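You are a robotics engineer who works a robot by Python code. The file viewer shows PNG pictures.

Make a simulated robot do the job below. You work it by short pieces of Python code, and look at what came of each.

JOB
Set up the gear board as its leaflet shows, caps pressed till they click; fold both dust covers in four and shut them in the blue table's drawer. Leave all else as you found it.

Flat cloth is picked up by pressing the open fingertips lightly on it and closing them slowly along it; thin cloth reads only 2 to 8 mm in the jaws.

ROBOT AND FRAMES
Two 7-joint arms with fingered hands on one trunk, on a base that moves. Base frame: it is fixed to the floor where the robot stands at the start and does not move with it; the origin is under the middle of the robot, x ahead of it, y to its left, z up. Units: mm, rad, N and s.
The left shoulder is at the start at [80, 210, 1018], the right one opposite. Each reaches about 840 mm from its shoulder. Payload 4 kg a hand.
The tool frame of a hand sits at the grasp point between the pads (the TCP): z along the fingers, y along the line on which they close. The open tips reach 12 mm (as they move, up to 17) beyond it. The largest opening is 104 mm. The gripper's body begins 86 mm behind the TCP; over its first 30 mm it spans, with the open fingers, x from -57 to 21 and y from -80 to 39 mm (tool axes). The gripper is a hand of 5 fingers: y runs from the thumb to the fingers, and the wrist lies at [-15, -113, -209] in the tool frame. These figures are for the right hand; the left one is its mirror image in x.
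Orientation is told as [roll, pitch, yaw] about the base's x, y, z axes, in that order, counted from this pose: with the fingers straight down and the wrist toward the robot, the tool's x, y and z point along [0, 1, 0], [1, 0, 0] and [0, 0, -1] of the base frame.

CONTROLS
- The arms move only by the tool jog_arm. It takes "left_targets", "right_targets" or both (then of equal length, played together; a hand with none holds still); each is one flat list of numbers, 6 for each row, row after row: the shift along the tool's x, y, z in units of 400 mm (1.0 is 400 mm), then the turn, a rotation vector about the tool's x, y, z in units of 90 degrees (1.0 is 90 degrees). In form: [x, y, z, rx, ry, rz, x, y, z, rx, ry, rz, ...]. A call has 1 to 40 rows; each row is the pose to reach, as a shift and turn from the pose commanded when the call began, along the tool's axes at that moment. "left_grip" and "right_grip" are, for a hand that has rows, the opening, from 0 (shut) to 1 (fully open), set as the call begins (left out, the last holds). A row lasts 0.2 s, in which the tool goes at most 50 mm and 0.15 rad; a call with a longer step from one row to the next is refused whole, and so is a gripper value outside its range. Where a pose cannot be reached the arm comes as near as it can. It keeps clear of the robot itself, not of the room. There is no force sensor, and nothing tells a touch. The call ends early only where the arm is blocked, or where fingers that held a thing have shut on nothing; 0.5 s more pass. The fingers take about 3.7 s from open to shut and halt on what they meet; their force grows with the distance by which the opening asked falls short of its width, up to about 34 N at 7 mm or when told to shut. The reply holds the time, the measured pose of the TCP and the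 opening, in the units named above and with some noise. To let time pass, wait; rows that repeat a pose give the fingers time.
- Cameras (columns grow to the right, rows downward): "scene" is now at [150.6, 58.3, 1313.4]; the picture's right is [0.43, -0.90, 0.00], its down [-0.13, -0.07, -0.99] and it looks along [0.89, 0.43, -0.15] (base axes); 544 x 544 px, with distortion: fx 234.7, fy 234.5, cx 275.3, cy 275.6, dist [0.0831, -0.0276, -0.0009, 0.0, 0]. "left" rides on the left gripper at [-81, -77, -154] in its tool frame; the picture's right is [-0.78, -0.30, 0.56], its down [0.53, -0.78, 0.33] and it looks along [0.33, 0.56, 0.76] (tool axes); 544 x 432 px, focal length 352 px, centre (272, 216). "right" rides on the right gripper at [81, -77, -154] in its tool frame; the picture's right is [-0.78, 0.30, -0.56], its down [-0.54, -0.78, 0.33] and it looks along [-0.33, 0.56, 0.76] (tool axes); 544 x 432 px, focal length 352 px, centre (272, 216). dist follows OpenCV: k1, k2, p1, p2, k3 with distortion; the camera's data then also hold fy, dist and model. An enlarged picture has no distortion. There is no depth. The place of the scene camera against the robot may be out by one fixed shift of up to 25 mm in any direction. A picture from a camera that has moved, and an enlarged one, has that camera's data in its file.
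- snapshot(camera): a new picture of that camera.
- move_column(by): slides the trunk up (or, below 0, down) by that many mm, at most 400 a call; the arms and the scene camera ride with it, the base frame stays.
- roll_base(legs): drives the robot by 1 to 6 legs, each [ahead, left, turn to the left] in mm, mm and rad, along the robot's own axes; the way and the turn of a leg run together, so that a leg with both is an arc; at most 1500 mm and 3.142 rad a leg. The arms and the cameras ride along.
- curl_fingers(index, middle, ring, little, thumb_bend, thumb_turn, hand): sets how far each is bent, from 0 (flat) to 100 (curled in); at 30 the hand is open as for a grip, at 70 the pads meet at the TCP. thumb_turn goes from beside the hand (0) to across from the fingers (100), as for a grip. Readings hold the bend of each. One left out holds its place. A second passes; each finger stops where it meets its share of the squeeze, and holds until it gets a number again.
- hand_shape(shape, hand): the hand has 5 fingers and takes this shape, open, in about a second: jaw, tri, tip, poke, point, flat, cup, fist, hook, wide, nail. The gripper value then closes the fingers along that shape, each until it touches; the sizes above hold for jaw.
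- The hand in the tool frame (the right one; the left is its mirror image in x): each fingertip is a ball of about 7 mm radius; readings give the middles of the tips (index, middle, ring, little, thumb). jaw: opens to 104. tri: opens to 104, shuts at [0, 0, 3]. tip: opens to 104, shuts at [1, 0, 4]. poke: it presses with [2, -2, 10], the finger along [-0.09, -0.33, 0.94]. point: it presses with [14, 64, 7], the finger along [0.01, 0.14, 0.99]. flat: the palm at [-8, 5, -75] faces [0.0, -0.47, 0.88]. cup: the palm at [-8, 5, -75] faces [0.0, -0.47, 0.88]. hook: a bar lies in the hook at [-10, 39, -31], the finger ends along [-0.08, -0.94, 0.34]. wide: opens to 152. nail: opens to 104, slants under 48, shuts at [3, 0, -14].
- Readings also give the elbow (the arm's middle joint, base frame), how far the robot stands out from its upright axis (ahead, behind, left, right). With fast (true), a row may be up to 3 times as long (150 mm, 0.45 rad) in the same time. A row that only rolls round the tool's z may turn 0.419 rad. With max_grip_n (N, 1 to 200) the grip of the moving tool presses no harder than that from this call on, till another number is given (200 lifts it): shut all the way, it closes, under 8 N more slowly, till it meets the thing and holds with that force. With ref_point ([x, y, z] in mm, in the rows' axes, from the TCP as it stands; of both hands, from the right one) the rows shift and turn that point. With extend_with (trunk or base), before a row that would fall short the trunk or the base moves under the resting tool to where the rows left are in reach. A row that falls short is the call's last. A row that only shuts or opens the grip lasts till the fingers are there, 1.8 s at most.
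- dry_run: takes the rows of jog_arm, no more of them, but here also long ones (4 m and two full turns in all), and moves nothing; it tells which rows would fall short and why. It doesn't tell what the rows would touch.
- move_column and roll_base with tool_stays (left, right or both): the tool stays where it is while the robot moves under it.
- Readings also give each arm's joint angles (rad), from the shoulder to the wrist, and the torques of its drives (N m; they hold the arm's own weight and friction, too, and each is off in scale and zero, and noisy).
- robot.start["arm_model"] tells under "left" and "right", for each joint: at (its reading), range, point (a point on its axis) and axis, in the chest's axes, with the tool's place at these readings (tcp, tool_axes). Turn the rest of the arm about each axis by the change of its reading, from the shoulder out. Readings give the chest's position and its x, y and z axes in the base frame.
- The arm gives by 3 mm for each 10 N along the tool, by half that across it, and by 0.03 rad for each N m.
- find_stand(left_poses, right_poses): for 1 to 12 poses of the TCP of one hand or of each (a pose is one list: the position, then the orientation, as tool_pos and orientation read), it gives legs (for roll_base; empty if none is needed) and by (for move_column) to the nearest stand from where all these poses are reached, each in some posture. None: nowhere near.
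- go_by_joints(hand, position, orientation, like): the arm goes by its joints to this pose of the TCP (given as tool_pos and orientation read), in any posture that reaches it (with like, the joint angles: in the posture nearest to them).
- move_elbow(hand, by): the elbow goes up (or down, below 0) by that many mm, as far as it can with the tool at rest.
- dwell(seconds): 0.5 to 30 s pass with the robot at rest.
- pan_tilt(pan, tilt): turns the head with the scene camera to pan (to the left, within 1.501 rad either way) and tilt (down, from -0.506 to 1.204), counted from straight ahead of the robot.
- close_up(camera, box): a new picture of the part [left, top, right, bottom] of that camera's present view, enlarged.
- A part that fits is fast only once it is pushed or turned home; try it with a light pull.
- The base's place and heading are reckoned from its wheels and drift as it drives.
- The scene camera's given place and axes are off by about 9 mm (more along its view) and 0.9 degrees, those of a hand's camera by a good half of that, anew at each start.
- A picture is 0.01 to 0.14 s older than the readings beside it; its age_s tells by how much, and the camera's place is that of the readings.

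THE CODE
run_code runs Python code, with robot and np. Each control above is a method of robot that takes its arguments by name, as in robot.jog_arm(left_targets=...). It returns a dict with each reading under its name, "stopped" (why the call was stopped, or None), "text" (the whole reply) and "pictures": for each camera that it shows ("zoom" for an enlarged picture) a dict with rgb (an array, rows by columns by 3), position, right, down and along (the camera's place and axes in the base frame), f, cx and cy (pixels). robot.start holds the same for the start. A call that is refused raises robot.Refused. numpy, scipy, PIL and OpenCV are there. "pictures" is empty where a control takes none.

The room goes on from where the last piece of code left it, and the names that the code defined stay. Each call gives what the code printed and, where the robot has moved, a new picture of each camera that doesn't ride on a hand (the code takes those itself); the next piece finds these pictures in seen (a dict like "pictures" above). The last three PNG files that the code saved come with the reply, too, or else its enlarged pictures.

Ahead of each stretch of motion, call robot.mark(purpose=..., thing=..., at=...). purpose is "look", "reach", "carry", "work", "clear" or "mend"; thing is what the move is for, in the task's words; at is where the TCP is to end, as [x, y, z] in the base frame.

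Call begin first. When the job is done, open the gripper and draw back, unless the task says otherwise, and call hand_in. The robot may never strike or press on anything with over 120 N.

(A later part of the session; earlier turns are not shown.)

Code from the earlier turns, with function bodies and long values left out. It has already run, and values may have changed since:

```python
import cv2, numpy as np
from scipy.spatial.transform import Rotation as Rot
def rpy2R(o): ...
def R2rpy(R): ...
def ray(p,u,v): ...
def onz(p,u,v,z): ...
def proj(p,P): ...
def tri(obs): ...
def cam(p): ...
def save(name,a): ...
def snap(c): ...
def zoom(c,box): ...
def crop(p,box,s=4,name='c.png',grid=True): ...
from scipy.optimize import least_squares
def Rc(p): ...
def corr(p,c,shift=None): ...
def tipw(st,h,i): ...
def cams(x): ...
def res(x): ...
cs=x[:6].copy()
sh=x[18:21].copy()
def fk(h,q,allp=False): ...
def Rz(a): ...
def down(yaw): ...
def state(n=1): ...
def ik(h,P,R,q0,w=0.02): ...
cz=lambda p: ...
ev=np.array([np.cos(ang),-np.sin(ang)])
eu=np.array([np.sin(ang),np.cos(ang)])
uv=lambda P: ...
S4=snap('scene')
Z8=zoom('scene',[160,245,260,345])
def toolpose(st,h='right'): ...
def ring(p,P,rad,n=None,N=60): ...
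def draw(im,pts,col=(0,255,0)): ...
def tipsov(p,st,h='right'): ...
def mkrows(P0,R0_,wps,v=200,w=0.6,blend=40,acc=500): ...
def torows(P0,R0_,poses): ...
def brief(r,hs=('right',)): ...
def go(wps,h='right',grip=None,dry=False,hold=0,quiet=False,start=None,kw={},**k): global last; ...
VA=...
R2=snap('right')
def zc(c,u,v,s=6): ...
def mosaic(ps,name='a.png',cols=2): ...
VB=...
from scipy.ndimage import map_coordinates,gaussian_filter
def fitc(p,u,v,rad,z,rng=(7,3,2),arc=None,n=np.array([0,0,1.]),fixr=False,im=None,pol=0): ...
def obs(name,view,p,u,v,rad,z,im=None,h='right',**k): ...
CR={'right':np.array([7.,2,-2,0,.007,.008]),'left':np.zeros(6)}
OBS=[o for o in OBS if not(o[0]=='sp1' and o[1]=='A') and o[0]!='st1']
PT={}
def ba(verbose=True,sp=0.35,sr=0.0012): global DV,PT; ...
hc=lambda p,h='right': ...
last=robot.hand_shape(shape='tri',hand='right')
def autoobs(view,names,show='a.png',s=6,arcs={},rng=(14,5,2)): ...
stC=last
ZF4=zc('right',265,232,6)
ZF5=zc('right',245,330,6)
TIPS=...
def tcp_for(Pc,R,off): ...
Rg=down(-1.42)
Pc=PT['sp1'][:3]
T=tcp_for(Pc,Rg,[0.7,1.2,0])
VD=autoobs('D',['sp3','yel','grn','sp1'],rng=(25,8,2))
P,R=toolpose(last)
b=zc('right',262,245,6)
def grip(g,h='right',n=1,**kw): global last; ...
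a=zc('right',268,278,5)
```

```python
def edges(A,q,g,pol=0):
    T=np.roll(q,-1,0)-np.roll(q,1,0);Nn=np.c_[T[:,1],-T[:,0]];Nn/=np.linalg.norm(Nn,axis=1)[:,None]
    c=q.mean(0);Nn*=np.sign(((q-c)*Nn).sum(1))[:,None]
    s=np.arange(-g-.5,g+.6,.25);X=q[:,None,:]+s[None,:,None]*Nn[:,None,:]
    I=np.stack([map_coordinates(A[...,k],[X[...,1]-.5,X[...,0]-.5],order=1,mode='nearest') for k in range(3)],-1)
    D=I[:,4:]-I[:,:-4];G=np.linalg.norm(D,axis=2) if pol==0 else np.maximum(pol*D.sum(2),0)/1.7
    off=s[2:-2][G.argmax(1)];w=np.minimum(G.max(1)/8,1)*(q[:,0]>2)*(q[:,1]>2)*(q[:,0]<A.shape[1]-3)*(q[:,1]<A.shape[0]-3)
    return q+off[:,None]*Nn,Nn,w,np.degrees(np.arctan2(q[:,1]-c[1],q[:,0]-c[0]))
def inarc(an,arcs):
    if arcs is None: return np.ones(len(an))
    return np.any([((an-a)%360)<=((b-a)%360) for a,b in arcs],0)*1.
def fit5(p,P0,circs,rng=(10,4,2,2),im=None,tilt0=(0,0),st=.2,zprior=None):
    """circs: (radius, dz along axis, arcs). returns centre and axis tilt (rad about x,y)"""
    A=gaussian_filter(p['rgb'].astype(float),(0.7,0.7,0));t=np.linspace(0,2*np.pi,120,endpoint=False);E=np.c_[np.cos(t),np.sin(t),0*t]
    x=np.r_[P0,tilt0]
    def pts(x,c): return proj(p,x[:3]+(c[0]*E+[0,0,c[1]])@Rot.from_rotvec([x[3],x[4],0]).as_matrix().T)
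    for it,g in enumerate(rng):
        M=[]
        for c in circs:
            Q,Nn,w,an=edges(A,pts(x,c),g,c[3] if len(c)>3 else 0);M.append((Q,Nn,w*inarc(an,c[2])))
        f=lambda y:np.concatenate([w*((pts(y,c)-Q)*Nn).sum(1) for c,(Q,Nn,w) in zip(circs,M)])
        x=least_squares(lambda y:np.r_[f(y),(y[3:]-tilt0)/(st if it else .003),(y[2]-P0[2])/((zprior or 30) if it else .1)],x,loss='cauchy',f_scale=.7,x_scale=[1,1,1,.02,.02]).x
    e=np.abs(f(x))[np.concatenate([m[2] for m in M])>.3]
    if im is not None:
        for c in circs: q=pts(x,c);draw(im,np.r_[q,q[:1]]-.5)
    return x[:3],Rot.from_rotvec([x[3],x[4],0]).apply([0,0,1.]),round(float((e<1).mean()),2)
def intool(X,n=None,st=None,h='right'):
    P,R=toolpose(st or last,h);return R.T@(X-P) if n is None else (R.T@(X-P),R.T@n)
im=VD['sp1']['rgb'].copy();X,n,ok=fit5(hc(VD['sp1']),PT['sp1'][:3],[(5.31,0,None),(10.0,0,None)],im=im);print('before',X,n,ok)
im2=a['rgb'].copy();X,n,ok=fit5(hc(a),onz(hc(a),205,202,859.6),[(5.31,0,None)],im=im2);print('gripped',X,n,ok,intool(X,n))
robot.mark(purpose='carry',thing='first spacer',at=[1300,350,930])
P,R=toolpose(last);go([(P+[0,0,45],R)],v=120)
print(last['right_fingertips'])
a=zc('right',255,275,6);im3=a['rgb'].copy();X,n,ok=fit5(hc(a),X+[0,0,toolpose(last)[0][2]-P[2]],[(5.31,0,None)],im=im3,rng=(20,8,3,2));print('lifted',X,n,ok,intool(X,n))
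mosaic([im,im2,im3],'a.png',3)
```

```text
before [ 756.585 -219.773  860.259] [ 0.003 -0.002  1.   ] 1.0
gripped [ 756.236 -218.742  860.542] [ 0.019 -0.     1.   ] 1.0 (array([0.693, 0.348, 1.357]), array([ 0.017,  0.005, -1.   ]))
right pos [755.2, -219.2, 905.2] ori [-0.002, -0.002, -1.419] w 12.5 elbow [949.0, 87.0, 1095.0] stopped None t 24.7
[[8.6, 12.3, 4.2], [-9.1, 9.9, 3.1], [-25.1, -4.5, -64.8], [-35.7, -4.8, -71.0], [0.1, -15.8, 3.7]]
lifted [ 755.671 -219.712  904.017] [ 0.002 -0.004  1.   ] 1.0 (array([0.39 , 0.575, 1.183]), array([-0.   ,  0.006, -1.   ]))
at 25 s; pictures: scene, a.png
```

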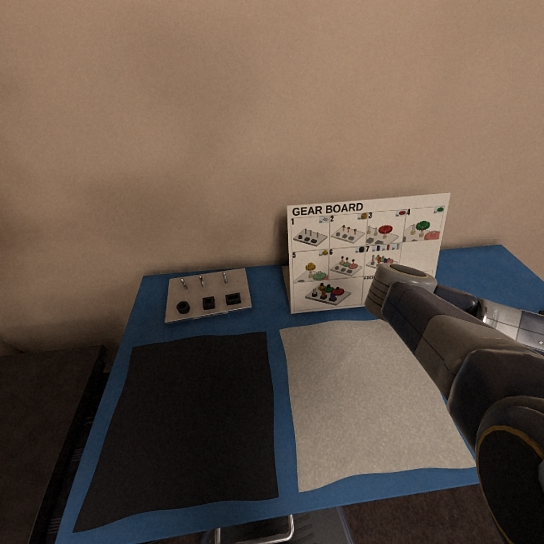

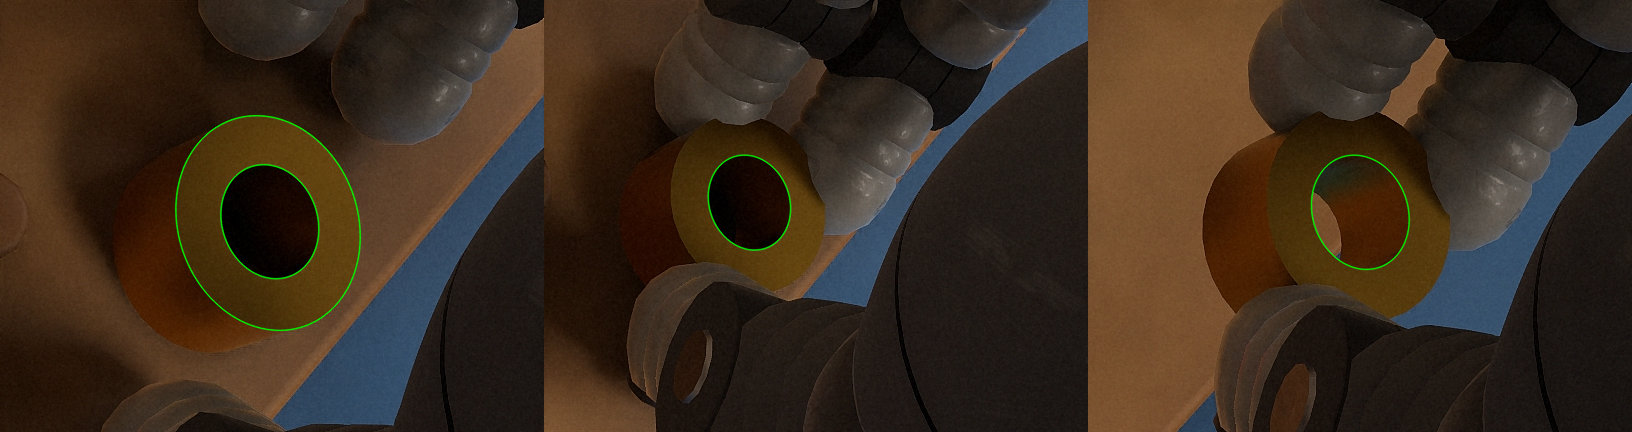

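```python
HELD=intool(X,n)
shw=Rz(-.089)@sh
cz2=lambda p:corr(p,cs,shw)
ZT=837
print('leaflet BR',onz(hc(VA[2]),495,244,ZT+3),'cloth FR',onz(hc(VA[2]),254,375,ZT),'tray BL',onz(hc(VA[0]),55,121,848),'tray FL',onz(hc(VB[5]),263,378,848))
print('leaflet BL',onz(cz2(S4),291,313,ZT+3),'front edge',onz(cz2(S4),57,541,ZT),onz(cz2(S4),330,505,ZT),onz(cz2(S4),474,483,ZT),'hand',onz(hc(R2),305,368,ZT),onz(hc(R2),268,428,ZT))
SH=[onz(cz2(Z8),*q,848) for q in [(143,238),(234,223),(357,204)]];print(np.array(SH))
print([onz(cz2(Z8),*q,900) for q in [(121,190),(218,175),(346,155)]])
print([onz(cz2(Z8),*q,848) for q in [(32,417),(496,338),(458,126),(55,186)]])
FR=np.array([550,-463.]);W=lambda u,v,z:np.r_[FR+u*eu+v*ev,z]
print(uv(onz(hc(VA[2]),495,244,ZT+3)),uv(onz(cz2(S4),291,313,ZT+3)),[uv(s) for s in SH],uv(np.array([713,206.])),uv(onz(cz2(S4),330,505,ZT)))
path=[(W(400,190,950),down(-1.2)),(W(560,250,950),down(-.8)),(W(720,275,950),down(-.35)),(W(880,310,950),down(0.05)),(W(940,400,960),down(0.2))]
print(go(path,dry=True))
```

```text
leaflet BR [1011.848 -206.332  840.   ] cloth FR [996.738 -79.941 837.   ] tray BL [ 940.764 -104.182  848.   ] tray FL [775.759 -66.36  848.   ]
leaflet BL [1139.714  205.259  840.   ] front edge [883.172 743.781 837.   ] [753.994 303.622 837.   ] [683.539  38.12  837.   ] hand [ 616.123 -161.68   837.   ] [632.426 -94.189 837.   ]
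[[1336.576  476.95   848.   ]
 [1328.829  425.862  848.   ]
 [1317.117  355.242  848.   ]]
[array([1328.066,  476.192,  900.   ]), array([1320.022,  425.105,  900.   ]), array([1309.274,  355.848,  900.   ])]
[array([1236.965,  546.861,  848.   ]), array([1196.584,  307.546,  848.   ]), array([1356.723,  280.802,  848.   ]), array([1395.896,  520.41 ,  848.   ])]
[366. 381.] [796. 400.] [array([1109.,  521.]), array([1058.,  527.]), array([987., 534.])] [688. -13.] [793.   2.]
every row is in reach
right fingertips at the last pose, as now bent (base frame): [[1186.0, 356.0, 957.0], [1187.0, 338.0, 958.0], [1176.0, 320.0, 1026.0], [1178.0, 308.0, 1032.0], [1160.0, 342.0, 958.0]]
at 25 s; pictures: scene
```

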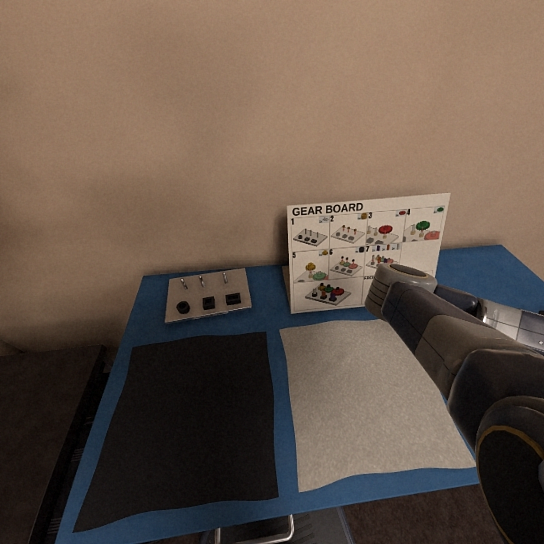

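```python
path[-1]=(W(915,410,960),down(0.15))
go(path,v=230,w=.65,blend=70)
print(last['right_joint angles'])
R4=snap('right');save('a.png',R4['rgb'])
```

```text
right pos [1178.8, 319.1, 961.3] ori [0.0, -0.002, 0.152] w 12.5 elbow [839.0, 478.0, 1209.0] stopped None t 29.0
[-1.164, 1.456, 1.723, 1.696, -0.904, -1.014, -0.979]
at 29 s; pictures: scene, a.png
```

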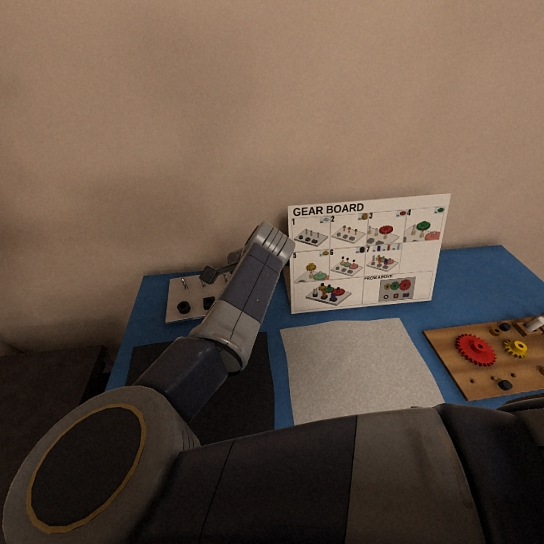

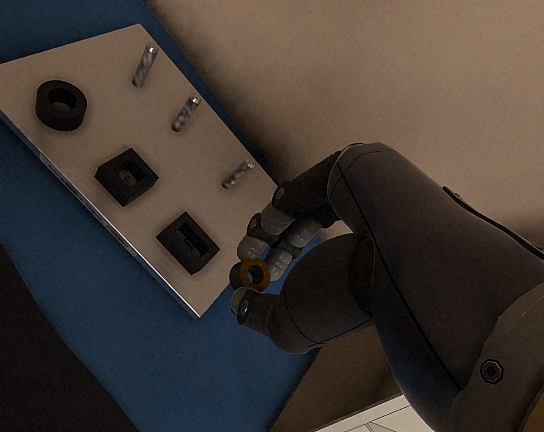

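```python
stE=last
VE=[zc('right',145,63,6),zc('right',186,112,6),zc('right',238,174,6),zc('right',62,104,5),zc('right',127,176,5),zc('right',188,243,5)]
def gam(p,g=.6): 
    a=p['rgb'] if isinstance(p,dict) else p
    return (255*(a/255.)**g).astype(np.uint8)
mosaic([gam(p) for p in VE],'a.png',3)
ST=[zc('scene',500,355,5.5)];save('b.png',ST[0]['rgb'])
```

```text
at 29 s; pictures: a.png, b.png
```

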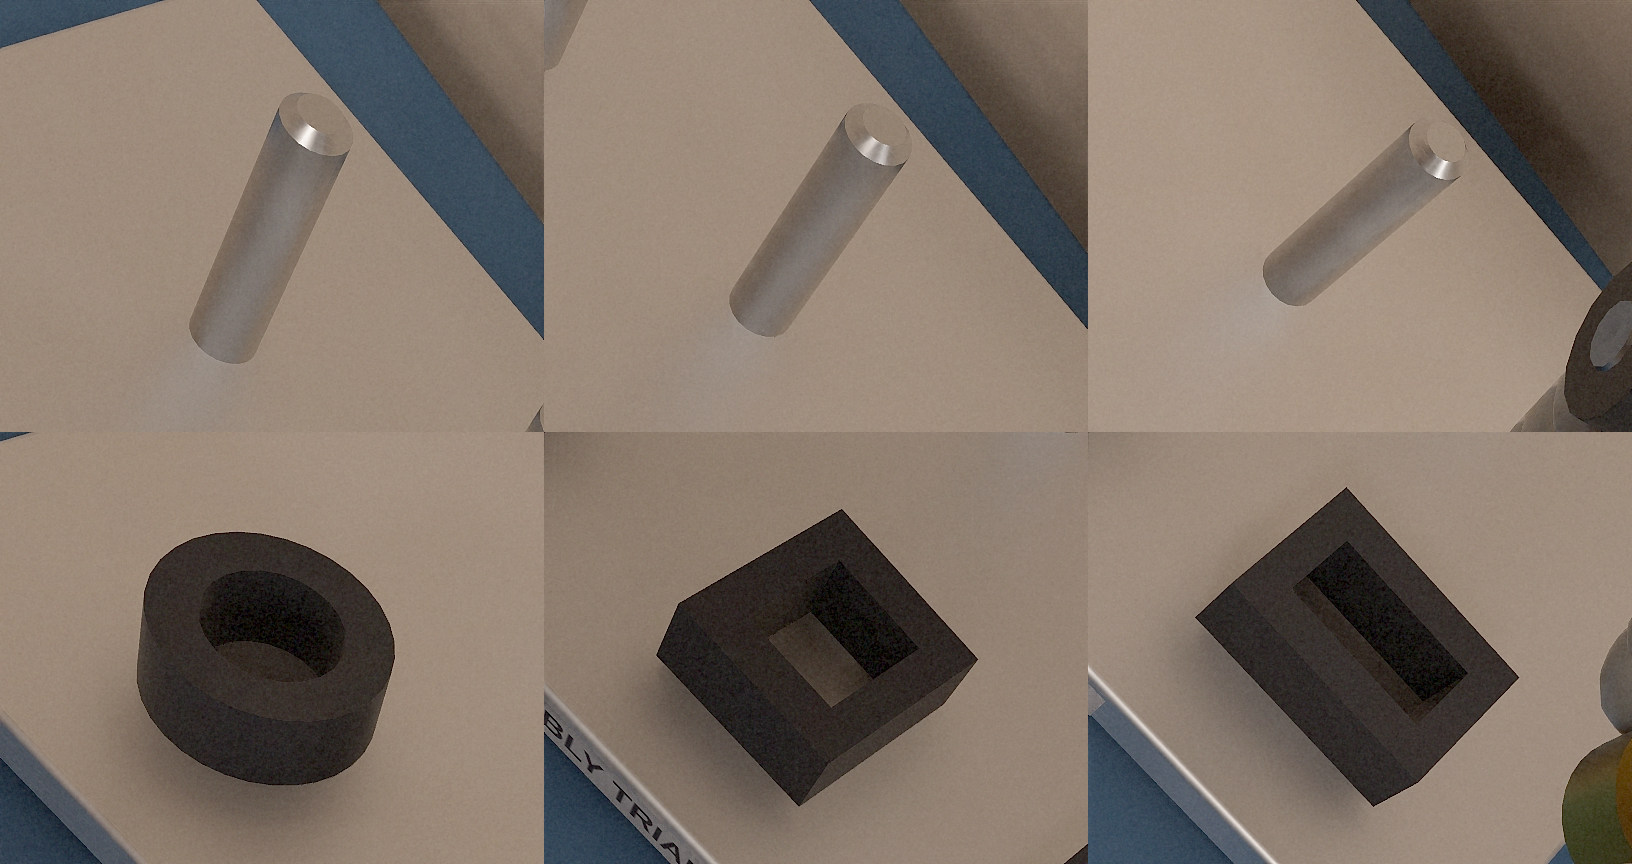

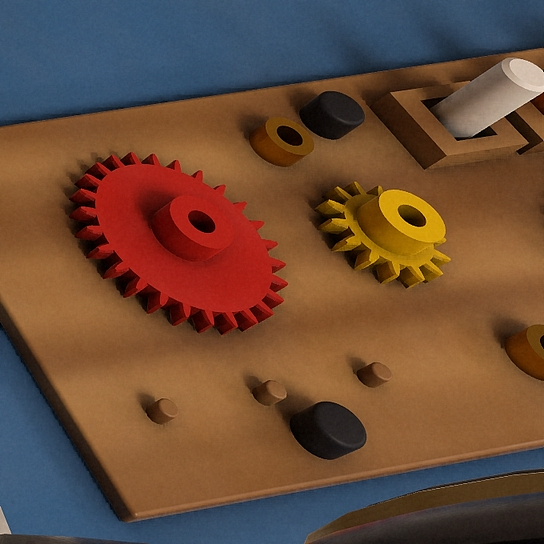

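```python
def cylpts(p,x,parts,N=24):
    """outline samples of an upright cylinder x=(X,Y,ztop,zbot,r): list of (pts, normals)"""
    X,Y,zt,zb,r=x;d=p['position'][:2]-[X,Y];D=np.linalg.norm(d);a0=np.arctan2(d[1],d[0]);da=np.arccos(min(r/D,1));out=[]
    c=lambda a,z:np.c_[X+r*np.cos(a),Y+r*np.sin(a),z+0*a]
    for k in parts:
        s=np.linspace(0,1,N)
        if k=='L': P=c(a0-da+0*s,zb+(zt-zb)*(.08+.84*s))
        if k=='R': P=c(a0+da+0*s,zb+(zt-zb)*(.08+.84*s))
        if k=='B': P=c(a0+da*.9*(2*s-1),zb)
        if k=='T': P=c(a0+da*.9*(2*s-1),zt)
        if k=='F': P=c(a0+np.pi+(np.pi-da)*.9*(2*s-1),zt)
        q=proj(p,P);T=np.gradient(q,axis=0);Nn=np.c_[T[:,1],-T[:,0]];Nn/=np.linalg.norm(Nn,axis=1)[:,None];out.append((q,Nn))
    return np.concatenate([o[0] for o in out]),np.concatenate([o[1] for o in out])
def seek(A,q,Nn,g):
    s=np.arange(-g-.5,g+.6,.25);X=q[:,None,:]+s[None,:,None]*Nn[:,None,:]
    I=np.stack([map_coordinates(A[...,k],[X[...,1]-.5,X[...,0]-.5],order=1,mode='nearest') for k in range(3)],-1)
    G=np.linalg.norm(I[:,4:]-I[:,:-4],axis=2);off=s[2:-2][G.argmax(1)]
    w=np.minimum(G.max(1)/8,1)*(q[:,0]>2)*(q[:,1]>2)*(q[:,0]<A.shape[1]-3)*(q[:,1]<A.shape[0]-3)
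    return q+off[:,None]*Nn,w
def fitmodel(p,model,x0,sig,rng=(10,5,2,2),im=None,mask=None):
    A=gaussian_filter(p['rgb'].astype(float),(0.8,0.8,0));x0=np.array(x0,float);x=x0.copy();sig=np.array(sig,float)
    for g in rng:
        q,Nn=model(x);Q,w=seek(A,q,Nn,g)
        if mask is not None: w=w*mask(q)
        f=lambda y:w*((model(y)[0]-Q)*Nn).sum(1)
        x=least_squares(lambda y:np.r_[f(y),(y-x0)/sig],x,loss='cauchy',f_scale=max(.7,g/6)).x
    if im is not None:
        for a,ww in zip(model(x)[0],w): cv2.circle(im,tuple(np.round((a-.5)*16).astype(int)),12,(0,255,0) if ww>.3 else (255,0,0),-1,cv2.LINE_AA,4)
    return x,round(float((np.abs(f(x))[w>.3]<1).mean()),2)
def shaftobs(name,view,p,x0,im,parts='LRBT',**k):
    q=hc(p);x,ok=fitmodel(q,lambda x:cylpts(q,x,parts),x0,[20,20,20,.01,2],im=im,**k);print(name,x,ok)
    for n,z in ((name,x[2]),(name+'b',x[3])):
        P=np.array([x[0],x[1],z])
        if (n==name and 'T' in parts) or (n!=name and 'B' in parts): OBS.append((n,view,cam(p),proj(q,P)[0],None))
    return x
ims=[gam(p) for p in VE];SX=[]
for i,(ub,vb,ut,vt) in enumerate([(222,337,315,125),(216,310,334,135),(199,282,349,149)]):
    B=onz(hc(VE[i]),ub,vb,848);o,d=ray(hc(VE[i]),ut,vt);zt=(o+d*np.linalg.norm(B[:2]-o[:2])/np.linalg.norm(d[:2]))[2]
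    SX.append(shaftobs('s%d'%(i+1),'E',VE[i],[B[0],B[1],zt,848,5],ims[i],rng=(5,3,2)))
def pobs(name,view,p,u,v): OBS.append((name,view,cam(p),np.array([u+.5,v+.5]),None))
for n,i,u,v in [('k2FL',4,135,172),('k2BL',4,297,77),('k2BR',4,433,227),('k2FLb',4,112,223),('k2FRb',4,255,374),('k3BL',5,258,55),('k3BR',5,431,245),('k3FLb',5,107,185),('k3FRb',5,285,374)]: pobs(n,'E',VE[i],u,v)
mosaic(ims[:3],'a.png',3)
Rb=down(0.25)
go([(np.array([SX[2][0]-3,SX[2][1],SX[2][2]+45]),Rb)],v=180)
print(last['right_joint angles'])
R5=snap('right');save('b.png',R5['rgb'])
```

```text
s1 [1319.701  470.52   894.75   848.       5.072] 0.98
s2 [1310.985  418.994  894.748  848.       5.085] 0.96
s3 [1299.206  349.444  894.757  848.       5.082] 0.97
right pos [1297.0, 348.9, 939.7] ori [0.003, 0.005, 0.246] w 11.7 elbow [916.0, 425.0, 1196.0] stopped None t 30.6
[-0.846, 1.415, 1.667, 1.091, -1.031, -0.909, -0.778]
at 31 s; pictures: scene, a.png, b.png
```

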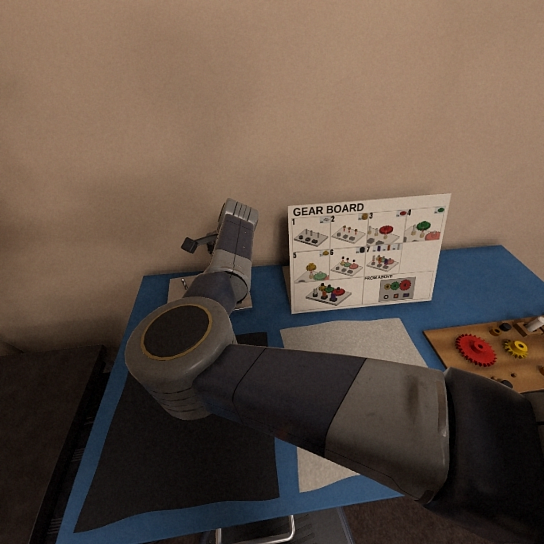

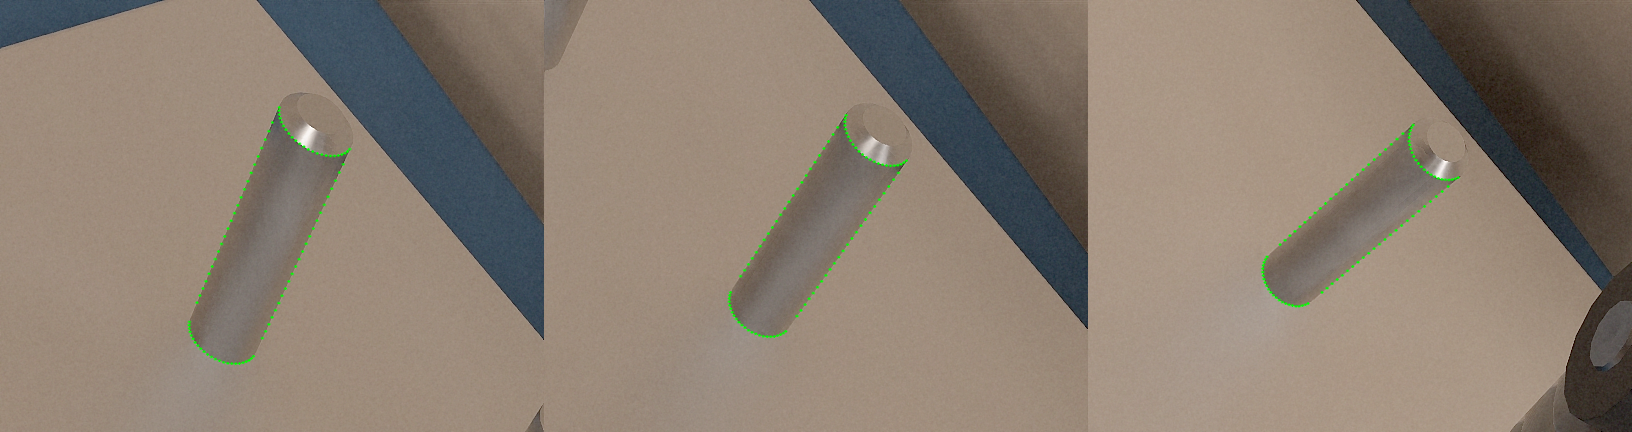

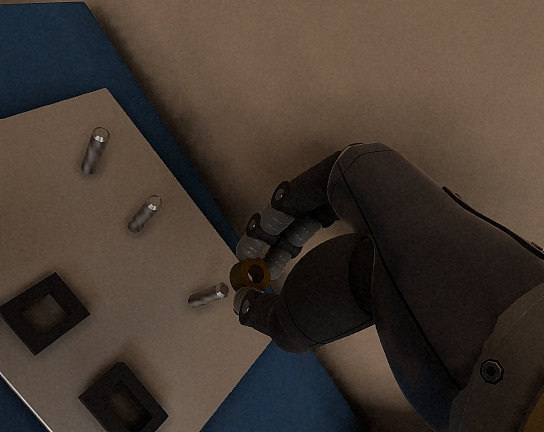

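```python
stG=last
VG=[];ims=[]
for i,x0 in enumerate(SX):
    u,v=proj(hc(R5),[x0[0],x0[1],873])[0];p=zc('right',u,v,6);VG.append(p);ims.append(gam(p));shaftobs('s%d'%(i+1),'G',p,x0,ims[-1],rng=(20,10,5,3,2))
VG+=[zc('right',48,313,4.5),zc('right',124,396,5),zc('right',250,275,6)]
def held(p,off,circs,**k):
    P,R=toolpose(last);im=gam(p);X,n,ok=fit5(hc(p),P+R@off,circs,im=im,**k);o=intool(X,n);print('held',o,ok);return X,n,o,im
X,n,HELD,im=held(VG[5],HELD[0],[(5.31,0,None)],rng=(15,6,3,2))
mosaic(ims+[gam(VG[3]),gam(VG[4]),im],'a.png',3)
```

```text
s1 [1318.635  469.779  894.898  848.       5.094] 0.97
s2 [1309.885  418.236  894.876  848.       5.088] 0.98
s3 [1298.089  348.591  894.795  848.       5.085] 0.96
held (array([1.282, 1.766, 1.581]), array([-0.014,  0.031, -0.999])) 0.98
at 31 s; pictures: a.png
```

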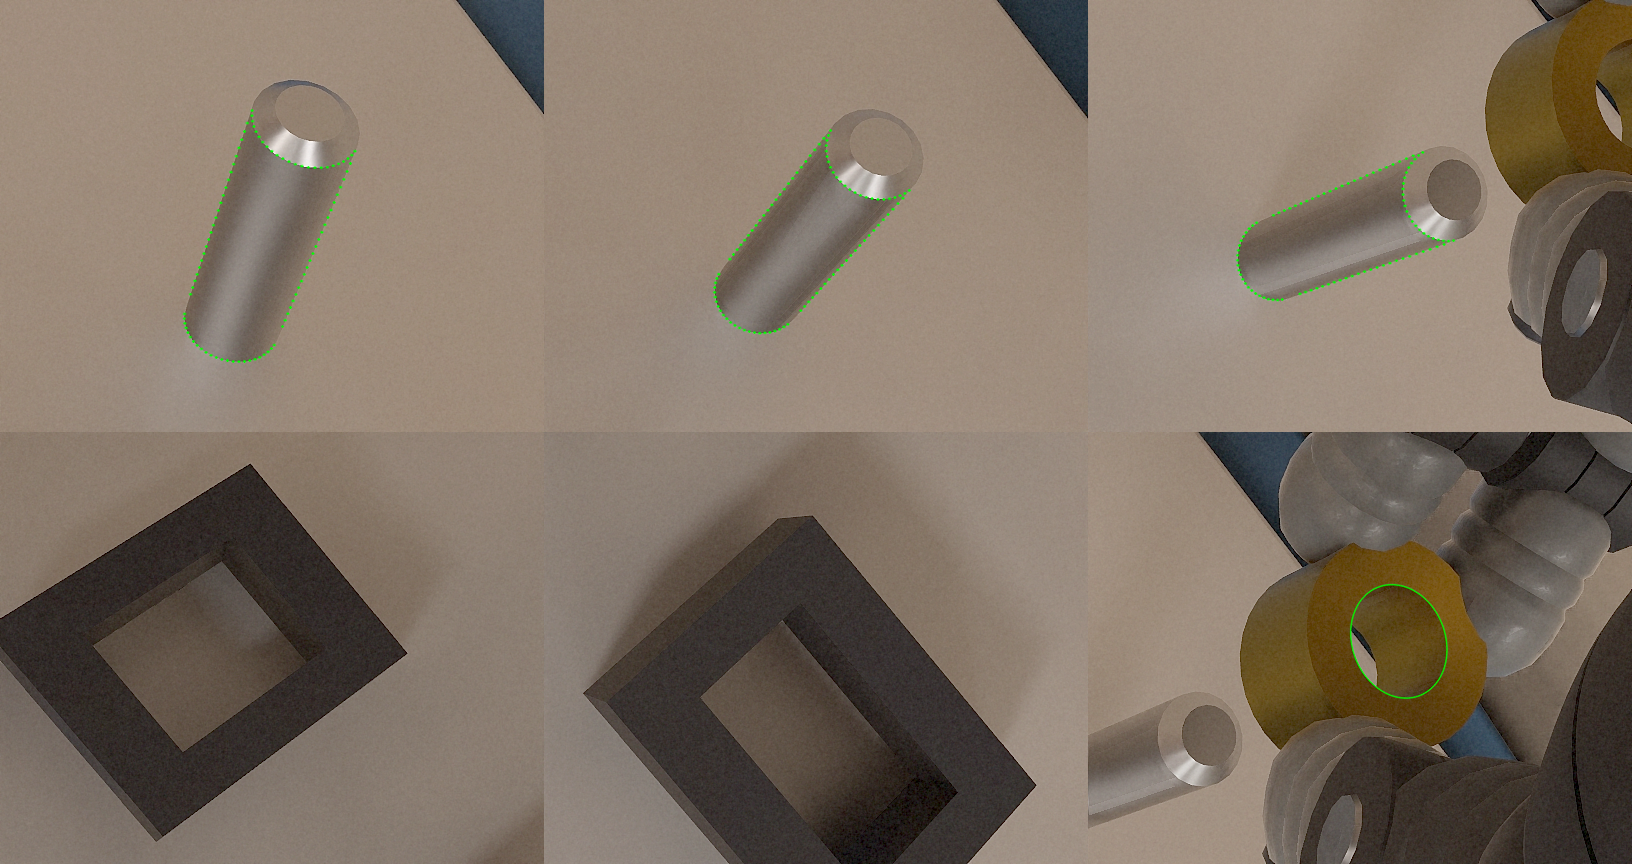

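```python
for n,i,u,v in [('k2BL',3,250,32),('k2BR',3,406,221),('k2FRb',3,156,408),('k3BL',4,268,84),('k3BR',4,491,353),('k3FLb',4,39,260)]: pobs(n,'G',VG[i],u,v)
SAMEZ=[['sp1','sp2','sp3'],['red','grn','yel'],['s1','s2','s3'],['s1b','s2b','s3b','k2FLb','k2FRb','k3FLb','k3FRb'],['k2FL','k2BL','k2BR','k3BL','k3BR']]
ba()
print(last['right_fingertips'])
X,n,HELD,im=held(VG[5],HELD[0],[(5.31,0,None),(10,0,[(150,215),(20,60)]),(10,-12,[(130,225)])],rng=(6,3,2,2));save('a.png',im)
print(X,n,X-12*n)
```

```text
cost 9.7 cam [ 6.458  1.245 -5.448] [-0.98  12.341  6.188] sd [0.597 0.572 1.933] [2.079 2.225 3.096]
grn [ 769.76 -371.    871.34    5.3 ] [1.  1.6 1.8]
k2BL [1248.82  427.9   869.11    3.  ] [1.4 0.8 2.1]
k2BR [1243.53  397.39  869.12    3.  ] [1.4 0.8 2.1]
k2FL [1218.19  433.08  869.13    3.  ] [1.4 0.8 2.1]
k2FLb [1218.25  433.22  850.98    3.06] [1.4 0.8 2.3]
k2FRb [1213.06  402.58  850.98    3.06] [1.3 0.8 2.2]
k3BL [1235.41  364.55  869.14    3.  ] [1.3 0.8 2.1]
k3BR [1228.27  323.09  869.15    3.  ] [1.3 0.9 2.1]
k3FLb [1209.78  368.97  850.98    3.06] [1.3 0.8 2.2]
k3FRb [1202.69  327.45  850.98    3.06] [1.3 0.9 2.3]
red [ 854.05 -177.83  871.38    5.31] [0.7 1.3 1.8]
s1 [1317.57  469.11  897.14    3.65] [1.7 0.9 2.1]
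s1b [1317.51  469.09  850.99    3.06] [1.7 0.9 2.3]
s2 [1308.84  418.18  897.14    3.65] [1.6 0.8 2.1]
s2b [1308.8   418.19  850.99    3.06] [1.6 0.8 2.3]
s3 [1297.06  349.43  897.15    3.65] [1.5 0.8 2.1]
s3b [1297.06  349.45  850.98    3.06] [1.5 0.9 2.2]
sp1 [ 756.37 -220.36  859.43    5.32] [0.8 1.3 1.8]
sp3 [ 871.03 -267.32  859.34    5.31] [0.8 1.4 1.8]
yel [ 821.22 -268.01  871.41    5.31] [0.7 1.4 1.8]
{'A': [0.0, 0.1, -0.0, -0.3, 0.2, -0.1], 'B': [-0.0, -0.1, -0.0, 0.3, -0.1, 0.7], 'C': [-0.0, 0.2, -0.1, -0.1, 0.0, -0.4], 'D': [-0.0, -0.1, 0.1, 0.2, -0.1, -0.2], 'E': [0.1, 0.0, 0.0, -0.2, 0.3, 0.2], 'G': [-0.1, -0.1, -0.0, 0.2, -0.2, -0.1]}
[[8.6, 12.3, 4.2], [-9.1, 10.5, 4.2], [-25.1, -4.5, -65.0], [-35.7, -4.8, -71.0], [-0.6, -15.0, 3.1]]
held (array([1.205, 1.921, 1.805]), array([-0.02 ,  0.03 , -0.999])) 0.99
[1298.56   350.539  937.889] [ 0.04  -0.014  0.999] [1298.082  350.702  925.9  ]
at 31 s; pictures: a.png
```

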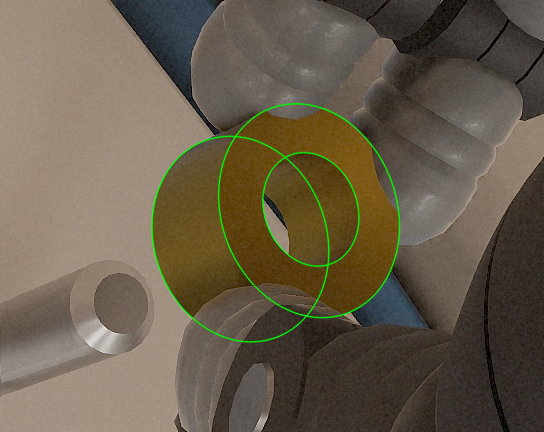

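```python
def level(R,nt,up=np.array([0,0,1.])):
    n=R@nt;ax=np.cross(n,up);s=np.linalg.norm(ax)
    return Rot.from_rotvec(ax/max(s,1e-9)*np.arcsin(min(s,1))).as_matrix()@R
P,R=toolpose(last);Rl=level(R,HELD[1]);offb=HELD[0]-12*HELD[1]
sx=PT['s3'][:2]
T=lambda z:np.r_[sx,z]-Rl@offb
go([(T(906),Rl),(T(894),Rl)],v=60,blend=5,acc=200)
print(T(894),last['right_joint torques'],stG['right_joint torques'],last['right_fingertips'])
a=zc('right',245,278,6);X,n,H2,im=held(a,HELD[0],[(5.31,0,[(200,120)]),(10,0,[(150,215),(20,60)]),(10,-12,[(130,225)])],rng=(8,3,2,2),tilt0=(0,0));print(X,n,X-12*n)
mosaic([im,gam(a)],'a.png')
```

```text
right pos [1295.5, 348.0, 907.7] ori [-0.024, -0.037, 0.248] w 12.1 elbow [909.0, 427.0, 1179.0] stopped None t 32.2
[1295.429  347.811  907.769] [0.08, 13.55, -5.69, 0.77, 0.52, 0.56, 0.11] [-0.78, 13.27, -5.2, 0.72, 0.53, 0.66, 0.04] [[8.6, 12.3, 4.2], [-9.1, 10.5, 4.2], [-25.1, -4.5, -65.0], [-35.7, -4.8, -71.0], [-0.1, -14.8, 3.0]]
held (array([1.315, 1.748, 1.788]), array([-0.027,  0.03 , -0.999])) 1.0
[1296.946  349.678  905.947] [-0.006 -0.004  1.   ] [1297.02   349.729  893.948]
at 32 s; pictures: scene, a.png
```

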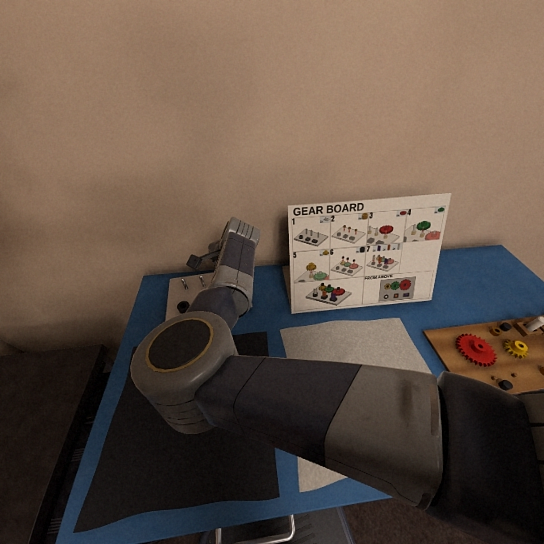

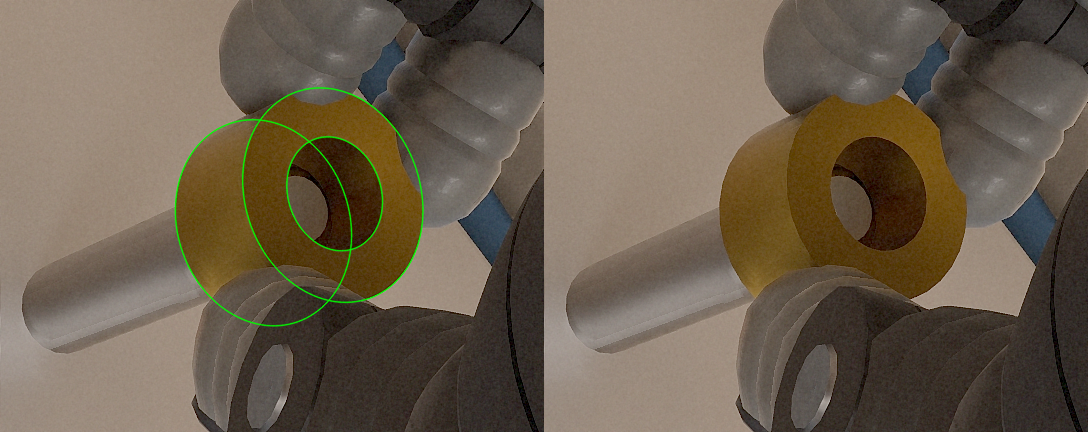

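```python
go([(T(852.6),Rl)],v=70,acc=200)
print(T(852.6),last['right_joint torques'])
a=zc('right',255,275,4)
robot.mark(purpose='clear',thing='first spacer',at=list(T(925)))
grip(0.27)
go([(T(925),Rl)],v=180)
b=zc('right',215,295,4)
mosaic([gam(a),gam(b)],'a.png')
```

```text
right pos [1295.2, 347.8, 866.6] ori [-0.019, -0.028, 0.246] w 12.1 elbow [912.0, 417.0, 1155.0] stopped None t 33.6
[1295.429  347.811  866.369] [0.01, 12.45, -4.79, 0.7, 0.33, 0.46, 0.13]
right pos [1295.4, 347.8, 867.0] ori [-0.019, -0.026, 0.246] w 31.0 elbow [912.0, 417.0, 1156.0] stopped None t 35.1
[[8.3, 21.2, 3.5], [-9.4, 20.9, 3.6], [-24.5, -6.7, -56.5], [-36.8, -7.3, -62.9], [-0.8, -25.9, 2.9]]
right pos [1294.7, 347.6, 938.1] ori [-0.019, -0.028, 0.246] w 28.6 elbow [909.0, 431.0, 1192.0] stopped None t 36.2
at 36 s; pictures: scene, a.png
```

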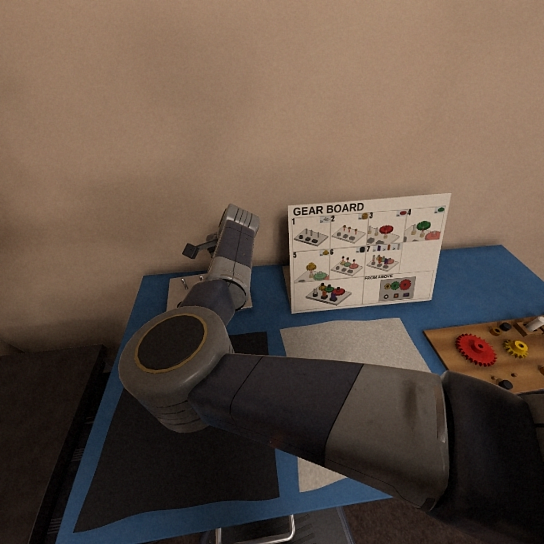

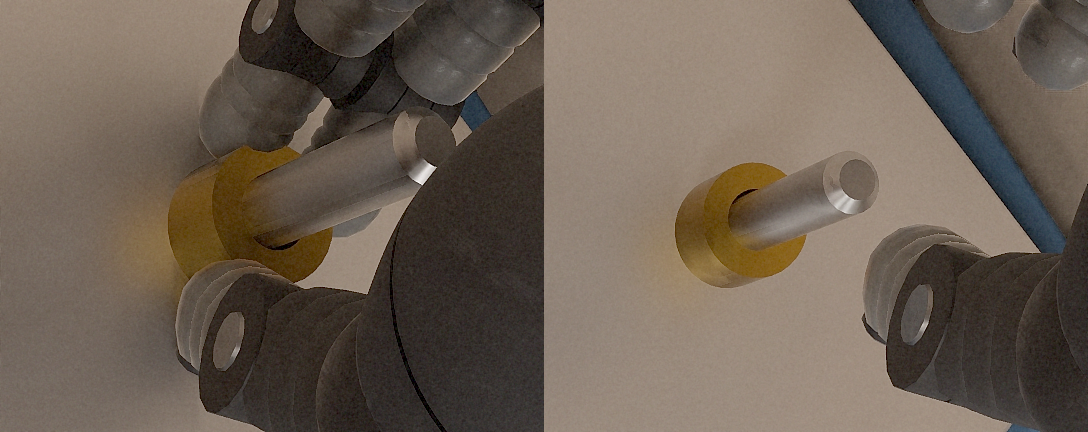

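```python
hv=lambda p,v:corr(p,CR['right']+DV[v])
im=gam(VB[4]);f=fitc(hv(VB[4],'B'),196,372,5.31,859.4,im=im,arc=(90,280),fixr=True);print(f);PT['sp2']=np.r_[f['P'],5.31]
ims=[im]
CAP={}
for n,p,v,ub,vb,ut,vt in [('c1',VB[2],'B',180,335,212,310),('c2',VB[1],'B',255,115,275,82),('c2',VD['sp3'],'D',450,130,490,50)]:
    q=hv(p,v);B=onz(q,ub,vb,847.4);im=gam(p)
    x,ok=fitmodel(q,lambda x:cylpts(q,x,'LRB'),[B[0],B[1],860,847.4,10],[20,20,.01,.01,2],im=im,rng=(20,10,5,2,2));print(n,x,ok);CAP[n]=x;ims.append(im)
mosaic(ims,'a.png')
MID=[(W(880,310,950),down(0.05)),(W(720,275,950),down(-.35)),(W(560,250,950),down(-.8)),(W(400,190,945),down(-1.2))]
def hoverT(Pc,R,z,off=(0.5,1.0,0)):
    T=tcp_for([Pc[0],Pc[1],0],R,off);T[2]=z;return T
Rg=down(-1.42)
robot.mark(purpose='reach',thing='second spacer',at=list(hoverT(PT['sp2'],Rg,862.4)))
go(MID+[(hoverT(PT['sp2'],Rg,925),Rg),(hoverT(PT['sp2'],Rg,895),Rg)],grip=.31,v=235,w=.68,blend=60)
VH=autoobs('H',['sp2','yel','grn','sp3'],show='b.png',rng=(30,8,2));stH=last
ba(False);print(PT['sp2'],PT['sp3'])
```

```text
{'uv': array([193.799, 377.455]), 'k': np.float64(0.013608393676972036), 'P': array([ 757.861, -280.603,  859.4  ]), 'r': np.float64(5.309954545789041), 'ok': 0.98}
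code29:4: RuntimeWarning: invalid value encountered in arccos
  X,Y,zt,zb,r=x;d=p['position'][:2]-[X,Y];D=np.linalg.norm(d);a0=np.arctan2(d[1],d[0]);da=np.arccos(min(r/D,1));out=[]
c1 [ 770.087 -162.792  860.     847.4      9.416] 0.9
c2 [ 871.892 -302.394  860.     847.4      9.365] 0.96
c2 [ 871.903 -302.466  860.     847.4      9.449] 0.97
right pos [758.9, -282.0, 890.9] ori [0.005, 0.0, -1.419] w 32.1 elbow [929.0, 47.0, 1102.0] stopped None t 41.2
sp2 H [271.894 213.855] 5.32 1.0
yel H [274.572 214.343] 5.32 1.0
grn H [273.181 213.028] 5.23 0.77
sp3 H [270.625 213.009] 5.31 1.0
[ 757.749 -280.854  858.994    5.329] [ 871.102 -267.663  858.904    5.32 ]
at 41 s; pictures: scene, a.png, b.png
```

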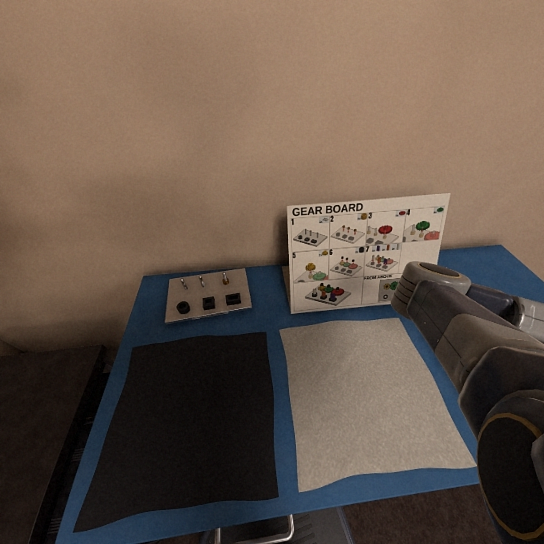

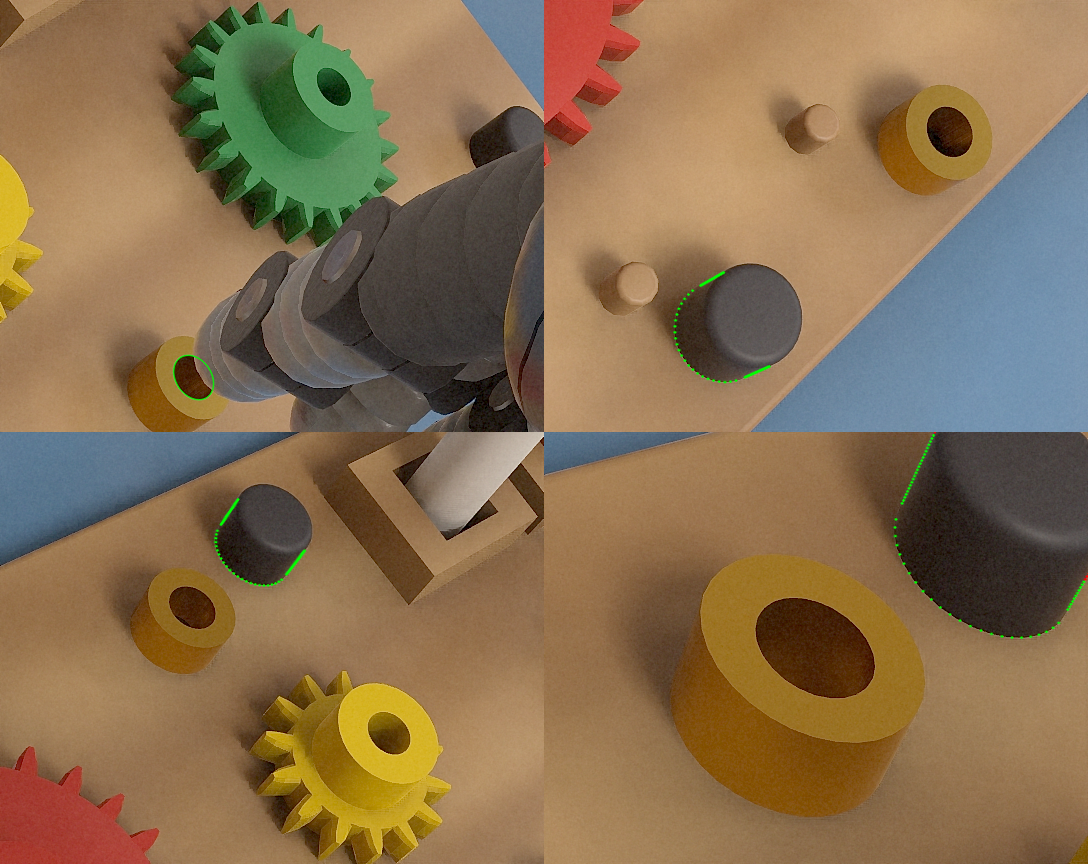

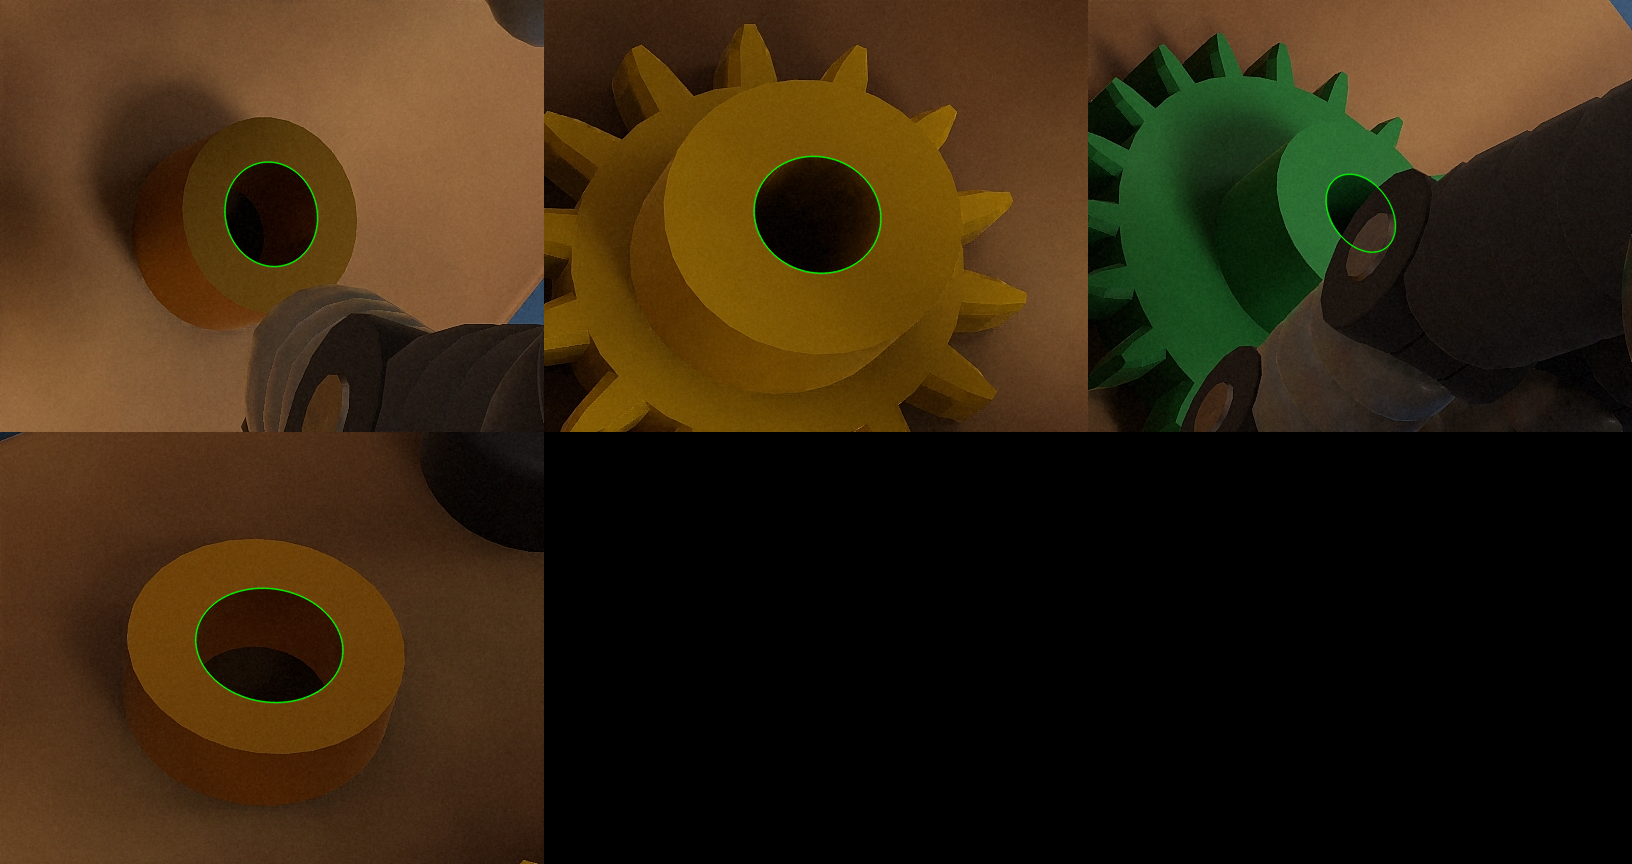

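```python
OBS=[o for o in OBS if not(o[0]=='grn' and o[1]=='H')];ba(False)
def herexy(n,view):
    o=[o for o in OBS if o[0]==n and o[1]==view][-1];return onz(hc(o[2]),*o[3],PT[n][2])
Pc=herexy('sp2','H');print(Pc)
go([(hoverT(Pc,Rg,861.5),Rg)],v=90,acc=300)
grip(0,max_grip_n=10)
a=zc('right',255,275,6);SPC=[(5.31,0,None),(10,0,[(150,215),(20,60)]),(10,-12,[(130,225)])]
X,n,HELD,im=held(a,[.7,.4,1.4],SPC,rng=(15,6,3,2));save('a.png',im)
```

```text
[ 757.961 -280.796  859.265]
right pos [757.4, -279.8, 862.2] ori [-0.002, 0.004, -1.419] w 32.1 elbow [925.0, 52.0, 1091.0] stopped None t 42.7
right pos [756.9, -279.8, 862.3] ori [-0.003, 0.004, -1.419] w 11.0 elbow [925.0, 52.0, 1091.0] stopped None t 44.4
[[9.0, 13.0, 4.4], [-8.1, 9.3, 2.9], [-25.0, -6.8, -59.1], [-35.9, -8.4, -66.2], [-0.8, -14.4, 3.8]]
held (array([ 3.439, -0.728, -1.88 ]), array([-0.013, -0.002, -1.   ])) 0.71
at 44 s; pictures: scene, a.png
```

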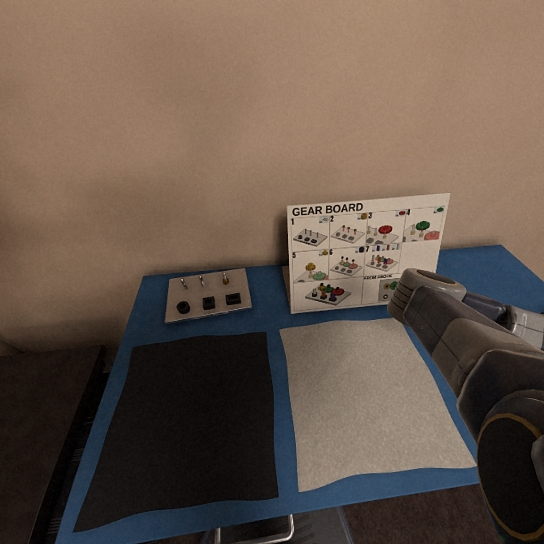

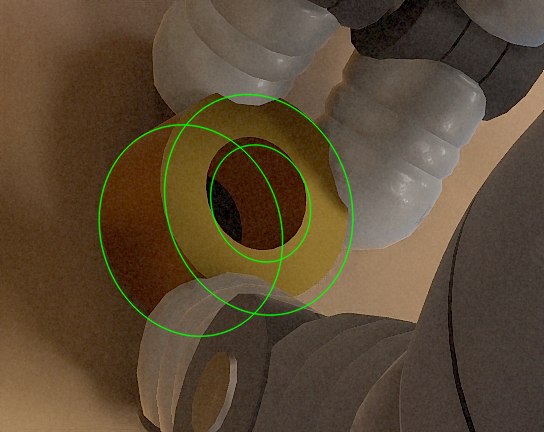

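```python
def held2(p,off,circs):
    P,R=toolpose(last);X0=P+R@np.array(off);u,v=proj(hc(p),X0)[0]
    f=fitc(hc(p),u,v,circs[0][0],X0[2],rng=(25,12,6,3),fixr=True)
    return held(p,R.T@(f['P']-P),circs,rng=(3,6,3,2))
X,n,HELD,im0=held2(a,[.7,.4,2],SPC)
OUT=MID[::-1]
def carry(sname,yaw,offb,zb=927,pre=None):
    P,R=toolpose(last);Rb=down(yaw);T=np.r_[PT[sname][:2],zb]-Rb@offb
    wp=[(P+[0,0,70],R)]+(pre or OUT)+[(T+[-50,-15,10],Rb),(T,Rb)]
    go(wp,v=235,w=.68,blend=45)
robot.mark(purpose='carry',thing='second spacer',at=[1309,418,866])
carry('s2',.34,HELD[0]-12*HELD[1])
print(last['right_joint angles'])
def seeshaft(sname,view,parts='LRBT'):
    base=snap('right');P=PT[sname];u,v=proj(hc(base),[P[0],P[1],880])[0];p=zc('right',u,v,6);im=gam(p)
    x=shaftobs(sname,view,p,[P[0],P[1],P[2],PT[sname+'b'][2],5.02],im,parts,rng=(20,10,5,3,2));return x,im
x,im1=seeshaft('s2','I')
a=zc('right',250,275,6);X,n,HELD,im=held2(a,HELD[0],SPC);mosaic([im0,im1,im],'a.png',3);print(PT['s2'])
```

```text
held (array([2.528, 1.717, 1.765]), array([ 0.035,  0.025, -0.999])) 1.0
right pos [1308.4, 417.3, 940.2] ori [-0.007, 0.0, 0.342] w 9.9 elbow [932.0, 284.0, 1048.0] stopped None t 50.9
[-0.424, 0.944, 0.051, 0.911, -0.017, -1.206, -0.051]
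s2 [1308.907  417.997  897.086  850.969    4.986] 0.97
held (array([3.224, 2.93 , 2.323]), array([-0.008,  0.052, -0.999])) 0.96
[1308.833  418.191  897.123    3.648]
at 51 s; pictures: scene, a.png
```

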